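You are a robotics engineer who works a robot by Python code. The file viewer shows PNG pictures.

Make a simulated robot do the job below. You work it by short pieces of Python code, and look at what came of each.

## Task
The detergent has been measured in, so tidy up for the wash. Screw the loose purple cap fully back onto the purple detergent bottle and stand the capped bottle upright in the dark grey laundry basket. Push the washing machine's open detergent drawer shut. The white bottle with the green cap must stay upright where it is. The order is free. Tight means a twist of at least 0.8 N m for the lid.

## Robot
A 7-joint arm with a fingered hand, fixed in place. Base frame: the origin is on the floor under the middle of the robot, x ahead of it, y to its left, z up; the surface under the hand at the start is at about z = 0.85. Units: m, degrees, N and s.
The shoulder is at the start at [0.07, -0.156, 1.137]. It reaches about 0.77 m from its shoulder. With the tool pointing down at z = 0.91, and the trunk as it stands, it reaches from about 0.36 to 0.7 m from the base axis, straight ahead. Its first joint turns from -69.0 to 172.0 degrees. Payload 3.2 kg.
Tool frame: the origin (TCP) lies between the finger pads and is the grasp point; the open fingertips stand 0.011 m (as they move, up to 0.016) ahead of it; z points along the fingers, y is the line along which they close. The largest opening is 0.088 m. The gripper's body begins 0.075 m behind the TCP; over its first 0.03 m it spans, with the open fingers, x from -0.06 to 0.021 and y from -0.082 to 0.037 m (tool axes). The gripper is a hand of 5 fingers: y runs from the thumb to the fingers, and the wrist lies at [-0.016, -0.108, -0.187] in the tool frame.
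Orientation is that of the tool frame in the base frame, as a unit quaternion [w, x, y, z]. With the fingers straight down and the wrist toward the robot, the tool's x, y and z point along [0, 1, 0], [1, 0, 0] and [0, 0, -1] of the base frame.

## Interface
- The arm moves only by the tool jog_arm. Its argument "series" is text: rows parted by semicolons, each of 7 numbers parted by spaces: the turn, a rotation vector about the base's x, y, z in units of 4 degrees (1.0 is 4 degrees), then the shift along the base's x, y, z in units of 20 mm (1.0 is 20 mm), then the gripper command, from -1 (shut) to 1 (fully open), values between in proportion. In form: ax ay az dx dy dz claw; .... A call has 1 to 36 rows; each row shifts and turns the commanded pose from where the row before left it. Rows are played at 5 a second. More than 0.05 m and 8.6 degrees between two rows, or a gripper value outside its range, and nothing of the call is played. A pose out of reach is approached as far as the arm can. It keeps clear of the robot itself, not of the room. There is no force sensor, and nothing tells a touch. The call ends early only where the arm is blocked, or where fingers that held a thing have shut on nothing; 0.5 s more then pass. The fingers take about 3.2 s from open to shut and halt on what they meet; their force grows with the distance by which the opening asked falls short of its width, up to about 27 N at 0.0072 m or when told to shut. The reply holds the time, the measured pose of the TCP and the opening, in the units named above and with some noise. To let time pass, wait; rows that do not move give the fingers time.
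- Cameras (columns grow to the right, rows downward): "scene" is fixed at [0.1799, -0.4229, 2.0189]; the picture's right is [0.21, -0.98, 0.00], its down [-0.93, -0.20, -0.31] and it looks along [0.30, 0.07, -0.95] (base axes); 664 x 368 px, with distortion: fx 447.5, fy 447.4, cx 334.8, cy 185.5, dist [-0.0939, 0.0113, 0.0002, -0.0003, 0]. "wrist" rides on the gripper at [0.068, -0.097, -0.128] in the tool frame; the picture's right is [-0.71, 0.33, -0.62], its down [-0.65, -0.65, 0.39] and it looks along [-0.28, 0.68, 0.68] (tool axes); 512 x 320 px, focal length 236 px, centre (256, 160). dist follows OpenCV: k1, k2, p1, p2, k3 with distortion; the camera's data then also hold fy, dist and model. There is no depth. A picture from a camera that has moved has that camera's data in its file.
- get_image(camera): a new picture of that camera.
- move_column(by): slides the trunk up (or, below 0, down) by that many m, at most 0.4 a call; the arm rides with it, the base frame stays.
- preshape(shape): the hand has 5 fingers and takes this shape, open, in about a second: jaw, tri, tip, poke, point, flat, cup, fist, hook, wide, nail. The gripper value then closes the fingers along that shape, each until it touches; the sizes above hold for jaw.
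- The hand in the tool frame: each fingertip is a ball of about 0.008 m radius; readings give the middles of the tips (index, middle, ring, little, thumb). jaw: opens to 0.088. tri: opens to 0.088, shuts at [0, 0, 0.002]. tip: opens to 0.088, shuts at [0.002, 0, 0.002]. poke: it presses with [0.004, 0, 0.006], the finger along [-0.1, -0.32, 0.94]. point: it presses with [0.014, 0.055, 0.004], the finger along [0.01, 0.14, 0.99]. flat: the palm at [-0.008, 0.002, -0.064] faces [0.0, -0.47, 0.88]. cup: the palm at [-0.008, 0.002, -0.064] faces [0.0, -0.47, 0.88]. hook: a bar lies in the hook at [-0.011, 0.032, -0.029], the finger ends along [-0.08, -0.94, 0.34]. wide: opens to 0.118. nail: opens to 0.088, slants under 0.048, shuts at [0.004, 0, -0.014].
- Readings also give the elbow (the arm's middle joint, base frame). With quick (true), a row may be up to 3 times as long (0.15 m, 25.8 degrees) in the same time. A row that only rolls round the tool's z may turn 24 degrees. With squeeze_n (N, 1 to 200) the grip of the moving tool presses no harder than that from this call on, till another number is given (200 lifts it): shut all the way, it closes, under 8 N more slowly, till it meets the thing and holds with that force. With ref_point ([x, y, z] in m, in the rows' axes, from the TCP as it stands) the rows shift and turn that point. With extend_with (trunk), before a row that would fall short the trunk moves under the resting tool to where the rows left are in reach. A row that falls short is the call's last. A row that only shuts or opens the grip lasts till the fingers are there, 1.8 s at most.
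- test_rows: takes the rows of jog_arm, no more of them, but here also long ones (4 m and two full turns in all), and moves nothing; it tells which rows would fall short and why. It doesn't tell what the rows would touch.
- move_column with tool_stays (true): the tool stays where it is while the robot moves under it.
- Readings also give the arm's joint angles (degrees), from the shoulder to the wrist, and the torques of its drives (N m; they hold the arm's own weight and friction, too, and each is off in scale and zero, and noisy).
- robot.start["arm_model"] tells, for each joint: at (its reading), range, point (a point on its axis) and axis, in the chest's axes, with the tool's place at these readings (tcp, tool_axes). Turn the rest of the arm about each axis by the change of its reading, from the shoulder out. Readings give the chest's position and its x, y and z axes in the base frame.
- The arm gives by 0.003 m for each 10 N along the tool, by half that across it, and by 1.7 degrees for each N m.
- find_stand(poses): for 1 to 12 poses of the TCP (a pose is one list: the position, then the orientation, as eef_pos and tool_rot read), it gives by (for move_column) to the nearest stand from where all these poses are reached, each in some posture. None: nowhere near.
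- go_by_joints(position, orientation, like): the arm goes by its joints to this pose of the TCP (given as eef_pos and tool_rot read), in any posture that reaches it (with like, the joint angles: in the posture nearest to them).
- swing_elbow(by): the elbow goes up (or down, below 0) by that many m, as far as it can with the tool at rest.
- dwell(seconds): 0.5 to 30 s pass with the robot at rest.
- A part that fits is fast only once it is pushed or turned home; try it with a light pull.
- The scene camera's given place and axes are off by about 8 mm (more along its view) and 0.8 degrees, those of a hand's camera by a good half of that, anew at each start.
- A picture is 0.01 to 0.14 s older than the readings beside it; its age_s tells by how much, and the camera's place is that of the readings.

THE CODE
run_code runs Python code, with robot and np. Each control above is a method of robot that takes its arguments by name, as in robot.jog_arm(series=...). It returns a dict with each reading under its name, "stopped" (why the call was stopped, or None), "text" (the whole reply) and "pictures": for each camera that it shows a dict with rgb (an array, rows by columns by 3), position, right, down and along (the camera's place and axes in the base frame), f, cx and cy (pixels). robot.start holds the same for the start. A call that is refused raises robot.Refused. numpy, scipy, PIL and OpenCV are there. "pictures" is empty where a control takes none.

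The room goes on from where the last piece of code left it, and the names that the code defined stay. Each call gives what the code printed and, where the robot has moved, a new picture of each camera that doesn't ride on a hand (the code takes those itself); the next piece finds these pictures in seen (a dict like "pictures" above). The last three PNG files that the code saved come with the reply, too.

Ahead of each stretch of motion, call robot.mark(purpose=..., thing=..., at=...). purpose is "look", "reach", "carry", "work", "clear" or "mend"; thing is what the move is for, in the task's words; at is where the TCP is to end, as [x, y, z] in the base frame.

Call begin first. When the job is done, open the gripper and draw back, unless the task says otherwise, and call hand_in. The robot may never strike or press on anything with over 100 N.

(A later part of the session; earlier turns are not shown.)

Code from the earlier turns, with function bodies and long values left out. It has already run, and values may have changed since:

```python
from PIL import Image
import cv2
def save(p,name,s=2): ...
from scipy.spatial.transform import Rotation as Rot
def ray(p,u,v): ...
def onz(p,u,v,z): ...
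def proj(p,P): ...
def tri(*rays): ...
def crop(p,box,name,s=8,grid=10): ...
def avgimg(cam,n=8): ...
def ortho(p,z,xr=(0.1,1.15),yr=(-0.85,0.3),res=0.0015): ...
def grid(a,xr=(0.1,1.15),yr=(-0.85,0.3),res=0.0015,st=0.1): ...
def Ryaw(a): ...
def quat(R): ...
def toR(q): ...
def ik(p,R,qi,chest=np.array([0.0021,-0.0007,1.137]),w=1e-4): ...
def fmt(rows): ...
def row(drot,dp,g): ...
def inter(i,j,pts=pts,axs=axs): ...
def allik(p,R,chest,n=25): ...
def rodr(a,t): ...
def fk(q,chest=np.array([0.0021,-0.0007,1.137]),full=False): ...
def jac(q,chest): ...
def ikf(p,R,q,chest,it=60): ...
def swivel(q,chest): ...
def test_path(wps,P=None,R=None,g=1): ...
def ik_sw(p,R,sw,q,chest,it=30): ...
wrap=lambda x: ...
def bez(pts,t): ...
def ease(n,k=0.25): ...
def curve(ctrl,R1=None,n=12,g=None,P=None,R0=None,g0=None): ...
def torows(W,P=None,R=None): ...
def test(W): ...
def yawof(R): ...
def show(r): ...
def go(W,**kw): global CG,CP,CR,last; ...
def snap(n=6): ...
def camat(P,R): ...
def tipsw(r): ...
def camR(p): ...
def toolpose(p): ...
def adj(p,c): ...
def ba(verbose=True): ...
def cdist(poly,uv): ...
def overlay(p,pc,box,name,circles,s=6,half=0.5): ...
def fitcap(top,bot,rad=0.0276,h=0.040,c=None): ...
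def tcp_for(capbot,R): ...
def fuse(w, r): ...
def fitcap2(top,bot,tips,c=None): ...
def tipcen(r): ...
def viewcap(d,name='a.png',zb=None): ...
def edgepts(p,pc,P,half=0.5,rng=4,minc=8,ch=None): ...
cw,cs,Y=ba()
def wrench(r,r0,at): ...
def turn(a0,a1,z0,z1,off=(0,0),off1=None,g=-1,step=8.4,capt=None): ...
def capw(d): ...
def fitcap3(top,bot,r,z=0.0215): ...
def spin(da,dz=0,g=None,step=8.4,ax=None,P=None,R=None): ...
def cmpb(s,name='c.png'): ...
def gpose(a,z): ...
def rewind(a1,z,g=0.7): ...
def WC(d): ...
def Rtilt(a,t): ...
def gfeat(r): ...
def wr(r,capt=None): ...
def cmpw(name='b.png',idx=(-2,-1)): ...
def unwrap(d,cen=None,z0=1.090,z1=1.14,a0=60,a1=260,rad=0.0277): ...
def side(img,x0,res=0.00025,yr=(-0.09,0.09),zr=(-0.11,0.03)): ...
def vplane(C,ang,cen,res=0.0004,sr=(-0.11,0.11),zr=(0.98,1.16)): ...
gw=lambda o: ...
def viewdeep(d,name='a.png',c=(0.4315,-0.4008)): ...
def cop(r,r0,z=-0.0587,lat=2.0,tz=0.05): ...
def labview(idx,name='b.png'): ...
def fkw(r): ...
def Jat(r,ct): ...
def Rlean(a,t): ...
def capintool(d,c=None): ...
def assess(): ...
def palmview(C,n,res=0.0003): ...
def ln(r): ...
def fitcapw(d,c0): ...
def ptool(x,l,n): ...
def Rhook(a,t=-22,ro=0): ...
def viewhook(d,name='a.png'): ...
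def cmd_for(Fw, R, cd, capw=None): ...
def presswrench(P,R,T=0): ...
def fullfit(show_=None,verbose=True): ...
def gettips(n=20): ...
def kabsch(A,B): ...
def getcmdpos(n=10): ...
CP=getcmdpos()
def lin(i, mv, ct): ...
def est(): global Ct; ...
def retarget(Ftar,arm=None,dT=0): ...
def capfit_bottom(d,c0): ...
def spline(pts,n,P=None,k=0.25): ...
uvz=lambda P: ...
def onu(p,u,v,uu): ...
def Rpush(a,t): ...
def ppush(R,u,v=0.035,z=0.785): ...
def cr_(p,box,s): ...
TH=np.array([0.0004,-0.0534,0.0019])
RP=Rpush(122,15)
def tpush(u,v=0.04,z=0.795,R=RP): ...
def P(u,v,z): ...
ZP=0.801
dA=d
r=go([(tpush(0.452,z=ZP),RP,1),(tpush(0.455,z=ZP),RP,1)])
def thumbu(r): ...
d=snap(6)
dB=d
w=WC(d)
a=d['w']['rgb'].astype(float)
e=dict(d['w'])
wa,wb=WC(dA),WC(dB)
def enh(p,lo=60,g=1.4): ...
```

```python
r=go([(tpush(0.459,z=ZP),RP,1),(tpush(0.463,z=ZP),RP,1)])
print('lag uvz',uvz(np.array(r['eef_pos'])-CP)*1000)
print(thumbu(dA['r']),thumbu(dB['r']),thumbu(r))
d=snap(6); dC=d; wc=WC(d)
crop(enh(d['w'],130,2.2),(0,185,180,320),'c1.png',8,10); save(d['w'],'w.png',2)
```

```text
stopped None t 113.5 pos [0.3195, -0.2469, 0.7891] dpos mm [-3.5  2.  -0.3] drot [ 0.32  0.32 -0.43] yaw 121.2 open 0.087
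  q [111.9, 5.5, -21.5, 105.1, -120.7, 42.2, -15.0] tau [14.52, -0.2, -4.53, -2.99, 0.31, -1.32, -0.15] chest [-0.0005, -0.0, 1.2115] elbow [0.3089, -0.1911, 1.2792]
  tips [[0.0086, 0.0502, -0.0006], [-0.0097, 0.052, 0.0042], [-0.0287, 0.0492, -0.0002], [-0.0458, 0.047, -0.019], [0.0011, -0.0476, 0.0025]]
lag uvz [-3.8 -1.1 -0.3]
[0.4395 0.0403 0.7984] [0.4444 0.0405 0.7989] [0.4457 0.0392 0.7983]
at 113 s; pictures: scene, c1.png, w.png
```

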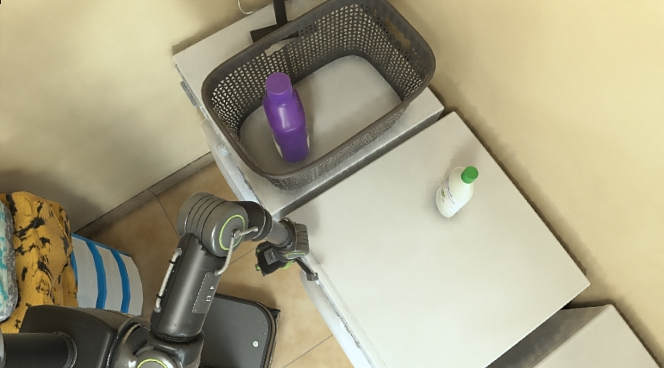

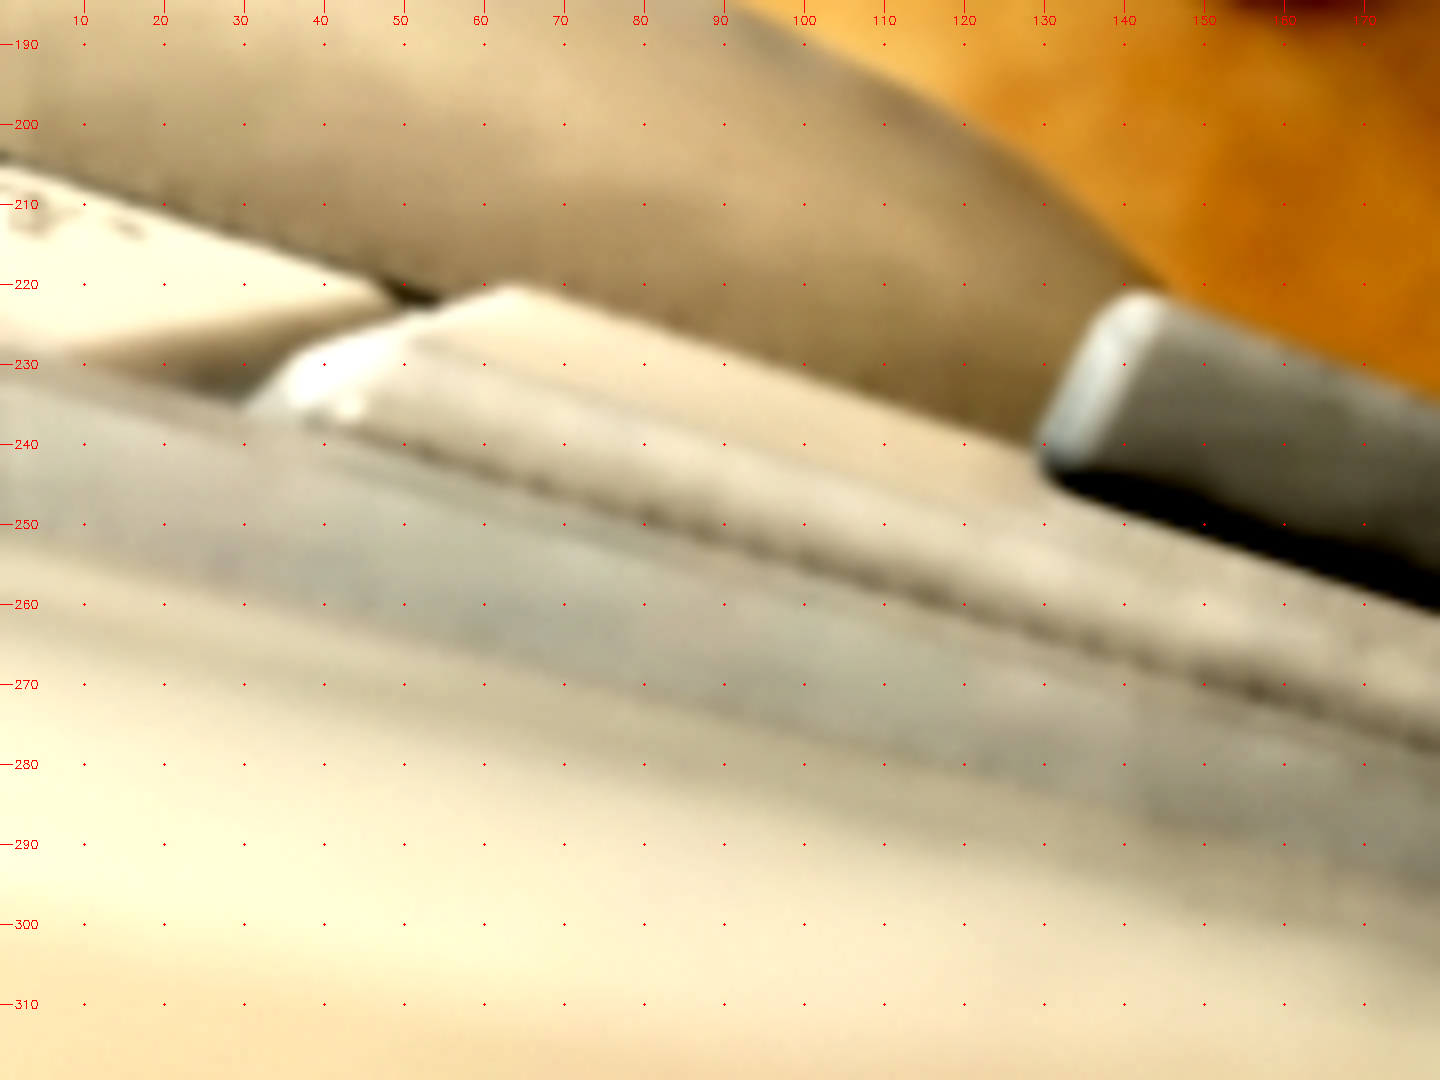

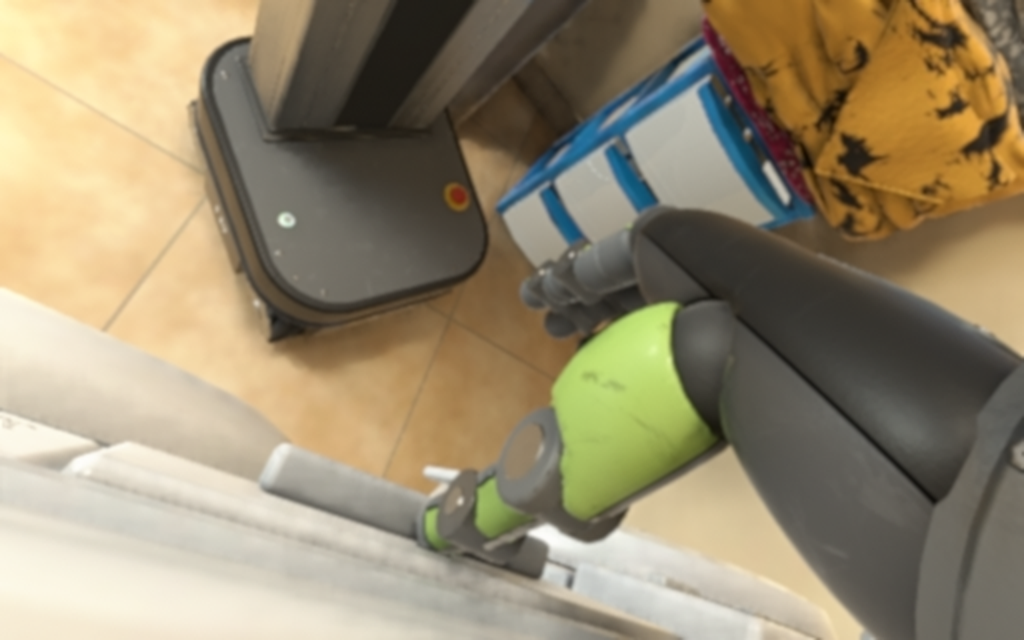

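```python
print('handle',np.round(uvz(onz(wa,136,230,0.78)),4),np.round(uvz(onz(wb,138,228.5,0.78)),4),np.round(uvz(onz(wc,142,221,0.78)),4))
print('edge',np.round(uvz(onz(wa,100,290.5,0.826)),4),np.round(uvz(onz(wb,100,270,0.826)),4),np.round(uvz(onz(wc,100,255,0.826)),4))
print('drawer bottom',np.round(uvz(onz(wc,100,231,0.74)),4),'control panel bottom',np.round(uvz(onz(wc,30,215,0.74)),4))
Pe=tpush(0.335,z=0.915)
Wb=curve([tpush(0.39,z=ZP),tpush(0.35,z=0.83),Pe],n=8)
for p,_,_ in Wb: print(np.round(uvz(p+RP@TH)+[0.008,0,0],4))
print(test(Wb))
```

```text
handle [ 0.4352 -0.0091  0.78  ] [ 0.4399 -0.0081  0.78  ] [ 0.4403 -0.0094  0.78  ]
edge [ 0.4566 -0.0181  0.826 ] [ 0.4566 -0.0208  0.826 ] [ 0.457  -0.0246  0.826 ]
drawer bottom [ 0.4533 -0.0231  0.74  ] control panel bottom [ 0.4569 -0.0596  0.74  ]
[0.4529 0.04   0.8012]
[0.4287 0.04   0.8036]
[0.3993 0.04   0.8123]
[0.3739 0.04   0.8292]
[0.3552 0.04   0.8534]
[0.3431 0.04   0.8815]
[0.3369 0.04   0.9051]
[0.335 0.04  0.915]
would fall short: row 8 (row 8: joint 4 at its end (1 is at the shoulder); short by 0.007 m and 0.0 degrees; the last pose is in reach with the trunk moved by -0.25 m; with extend_with the robot looks for a place from which the rows are in reach)
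at 113 s; pictures: scene
```

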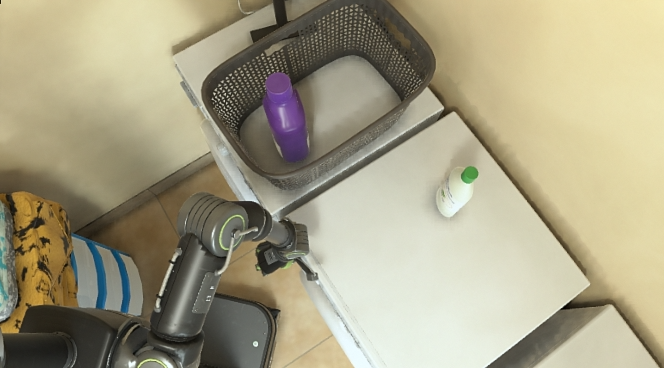

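```python
Pe=tpush(0.325,z=0.86)
Wb=curve([tpush(0.385,z=ZP),Pe],n=7)
t=test(Wb);print(t)
if 'every row' in t:
    robot.mark(purpose='clear',thing='detergent drawer',at=[float(x) for x in np.round(Pe,3)])
    r=go(Wb)
    d=snap(6); dD=d
    save(d['s'],'s.png',2); save(d['w'],'w.png',2); crop(d['s'],(250,200,350,310),'c1.png',9,10)
    sc=adj(d['s'],cs)
    for p in [(0.453,-0.047,0.817),(0.453,0.13,0.817),(0.44,-0.01,0.78),(0.44,0.092,0.78)]: print(p,np.round(proj(sc,P(*p)),1))
```

```text
every row is in reach
stopped None t 115.3 pos [0.2256, -0.1519, 0.8488] dpos mm [ 0.2 -0.6  0.4] drot [ 0.29 -0.05 -0.36] yaw 121.1 open 0.0879
  q [133.4, 5.8, -9.1, 139.8, -107.1, 22.2, -27.7] tau [8.39, -0.02, -0.31, 0.08, -0.13, 0.79, 0.07] chest [0.0006, -0.0005, 1.2126] elbow [0.2689, -0.1878, 1.3601]
  tips [[0.0086, 0.0502, -0.0006], [-0.0097, 0.052, 0.0042], [-0.0274, 0.0502, 0.0005], [-0.0458, 0.047, -0.019], [-0.001, -0.0536, 0.0026]]
(0.453, -0.047, 0.817) [[316.7 282.2]]
(0.453, 0.13, 0.817) [[281.5 227. ]]
(0.44, -0.01, 0.78) [[305.8 274.6]]
(0.44, 0.092, 0.78) [[286.1 243.6]]
at 115 s; pictures: scene, s.png, w.png, c1.png
```

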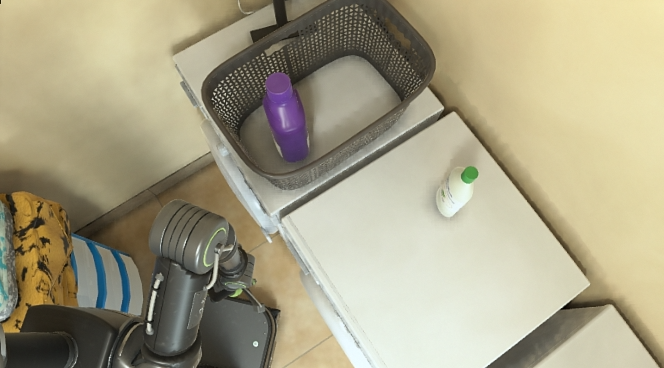

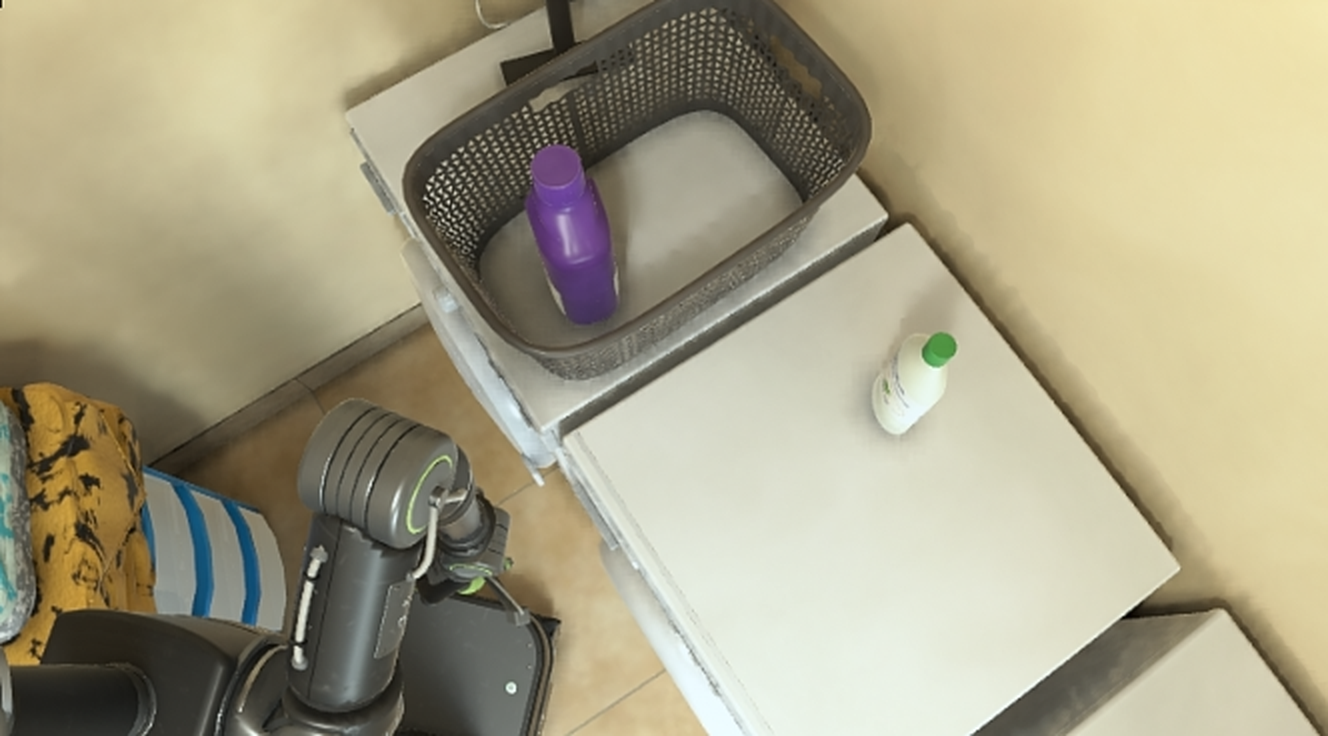

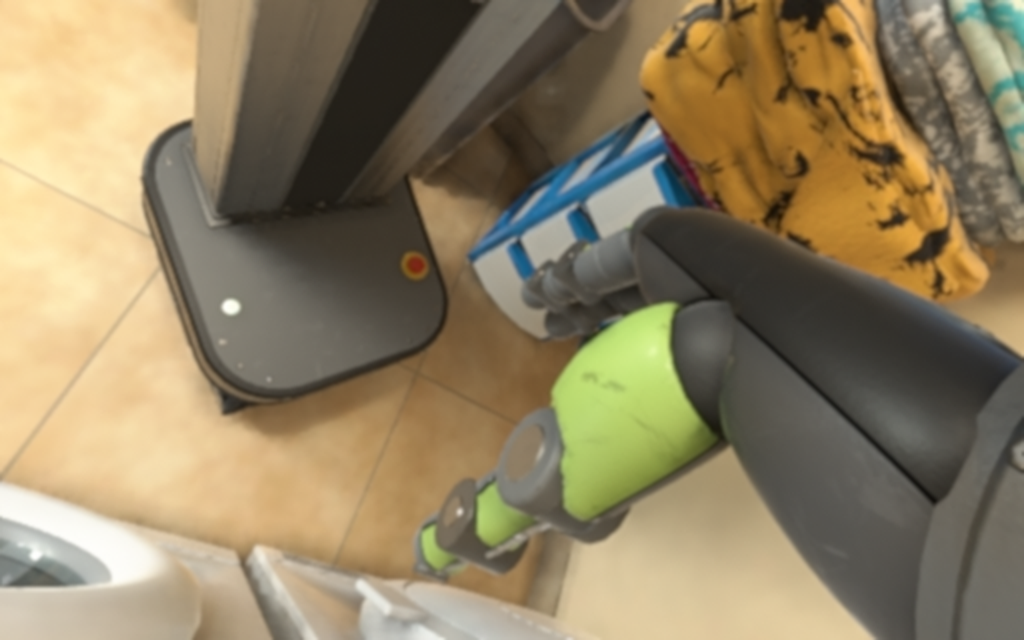

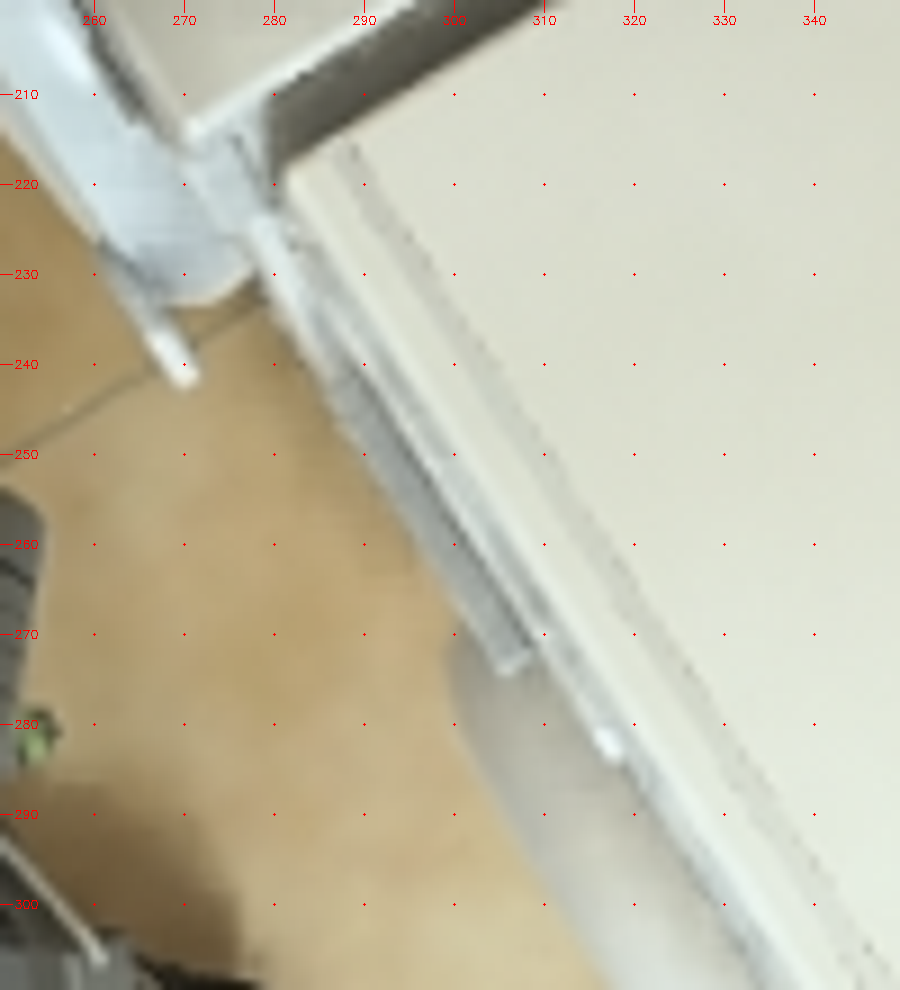

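```python
a=robot.start['pictures']['scene']['rgb']; b=dD['s']['rgb']
df=np.clip(np.abs(cv2.GaussianBlur(a,(3,3),0).astype(float)-cv2.GaussianBlur(b,(3,3),0).astype(float))*3,0,255).astype(np.uint8)
Image.fromarray(np.vstack([a,b,df])).resize((996,1656),Image.LANCZOS).save('cmp.png')
```

```text
at 115 s; pictures: cmp.png
```

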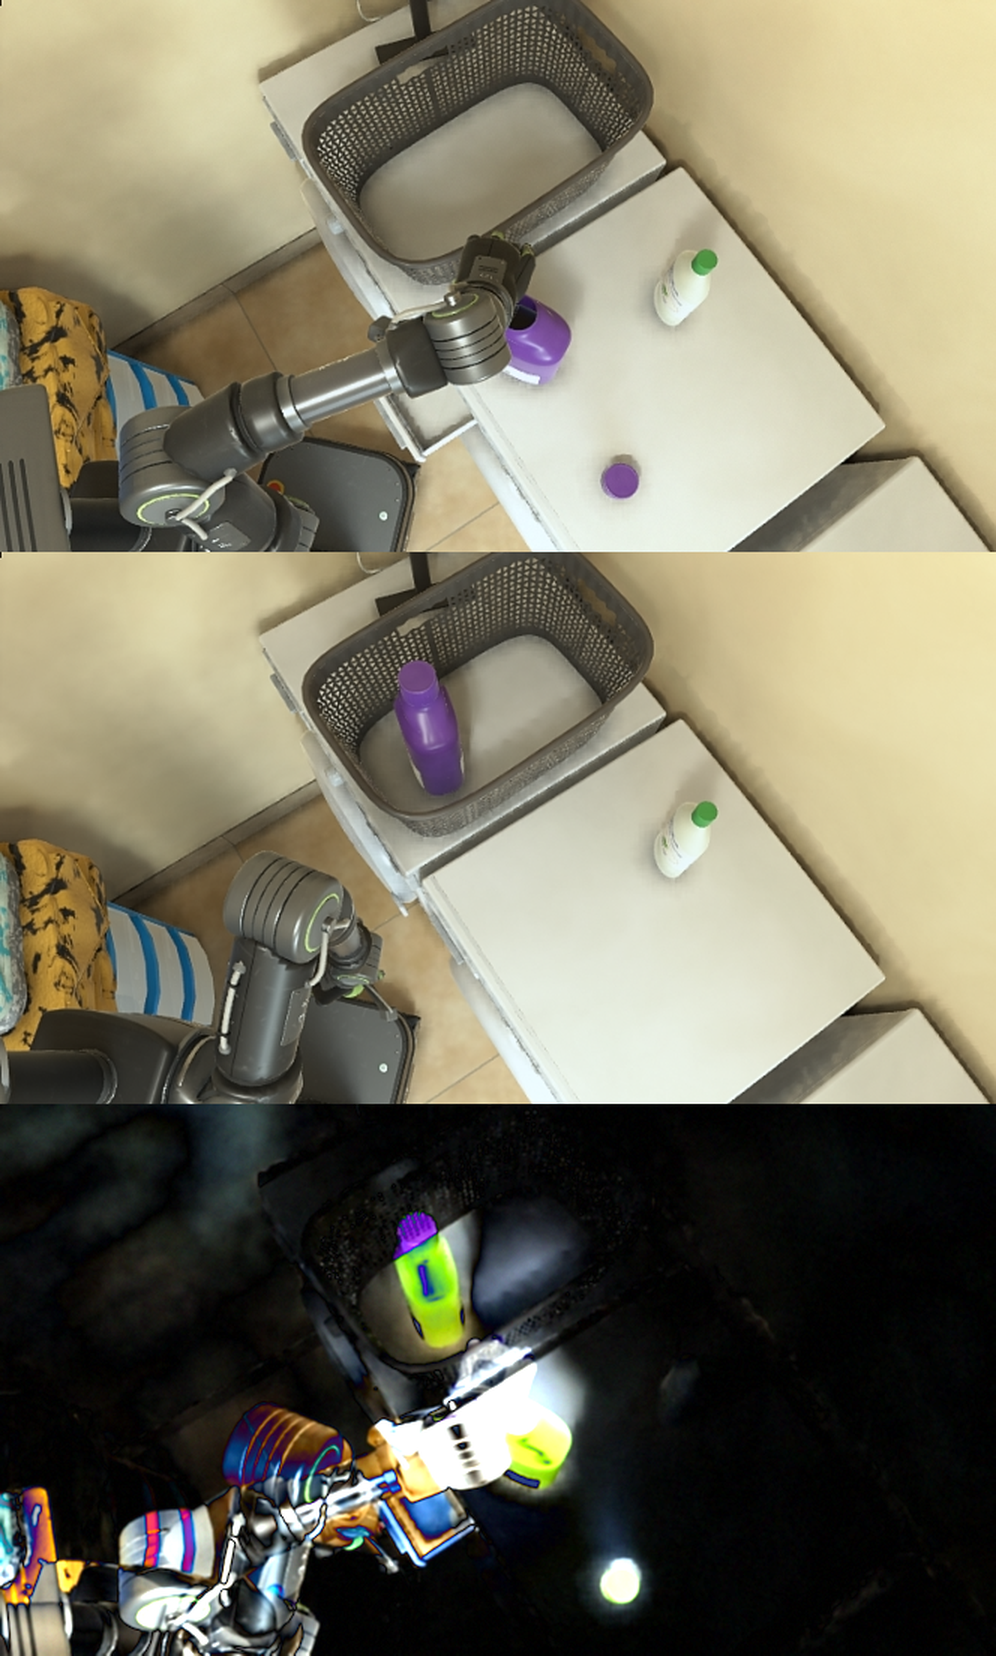

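Request:
hand_in()

```text
Handed in.
```

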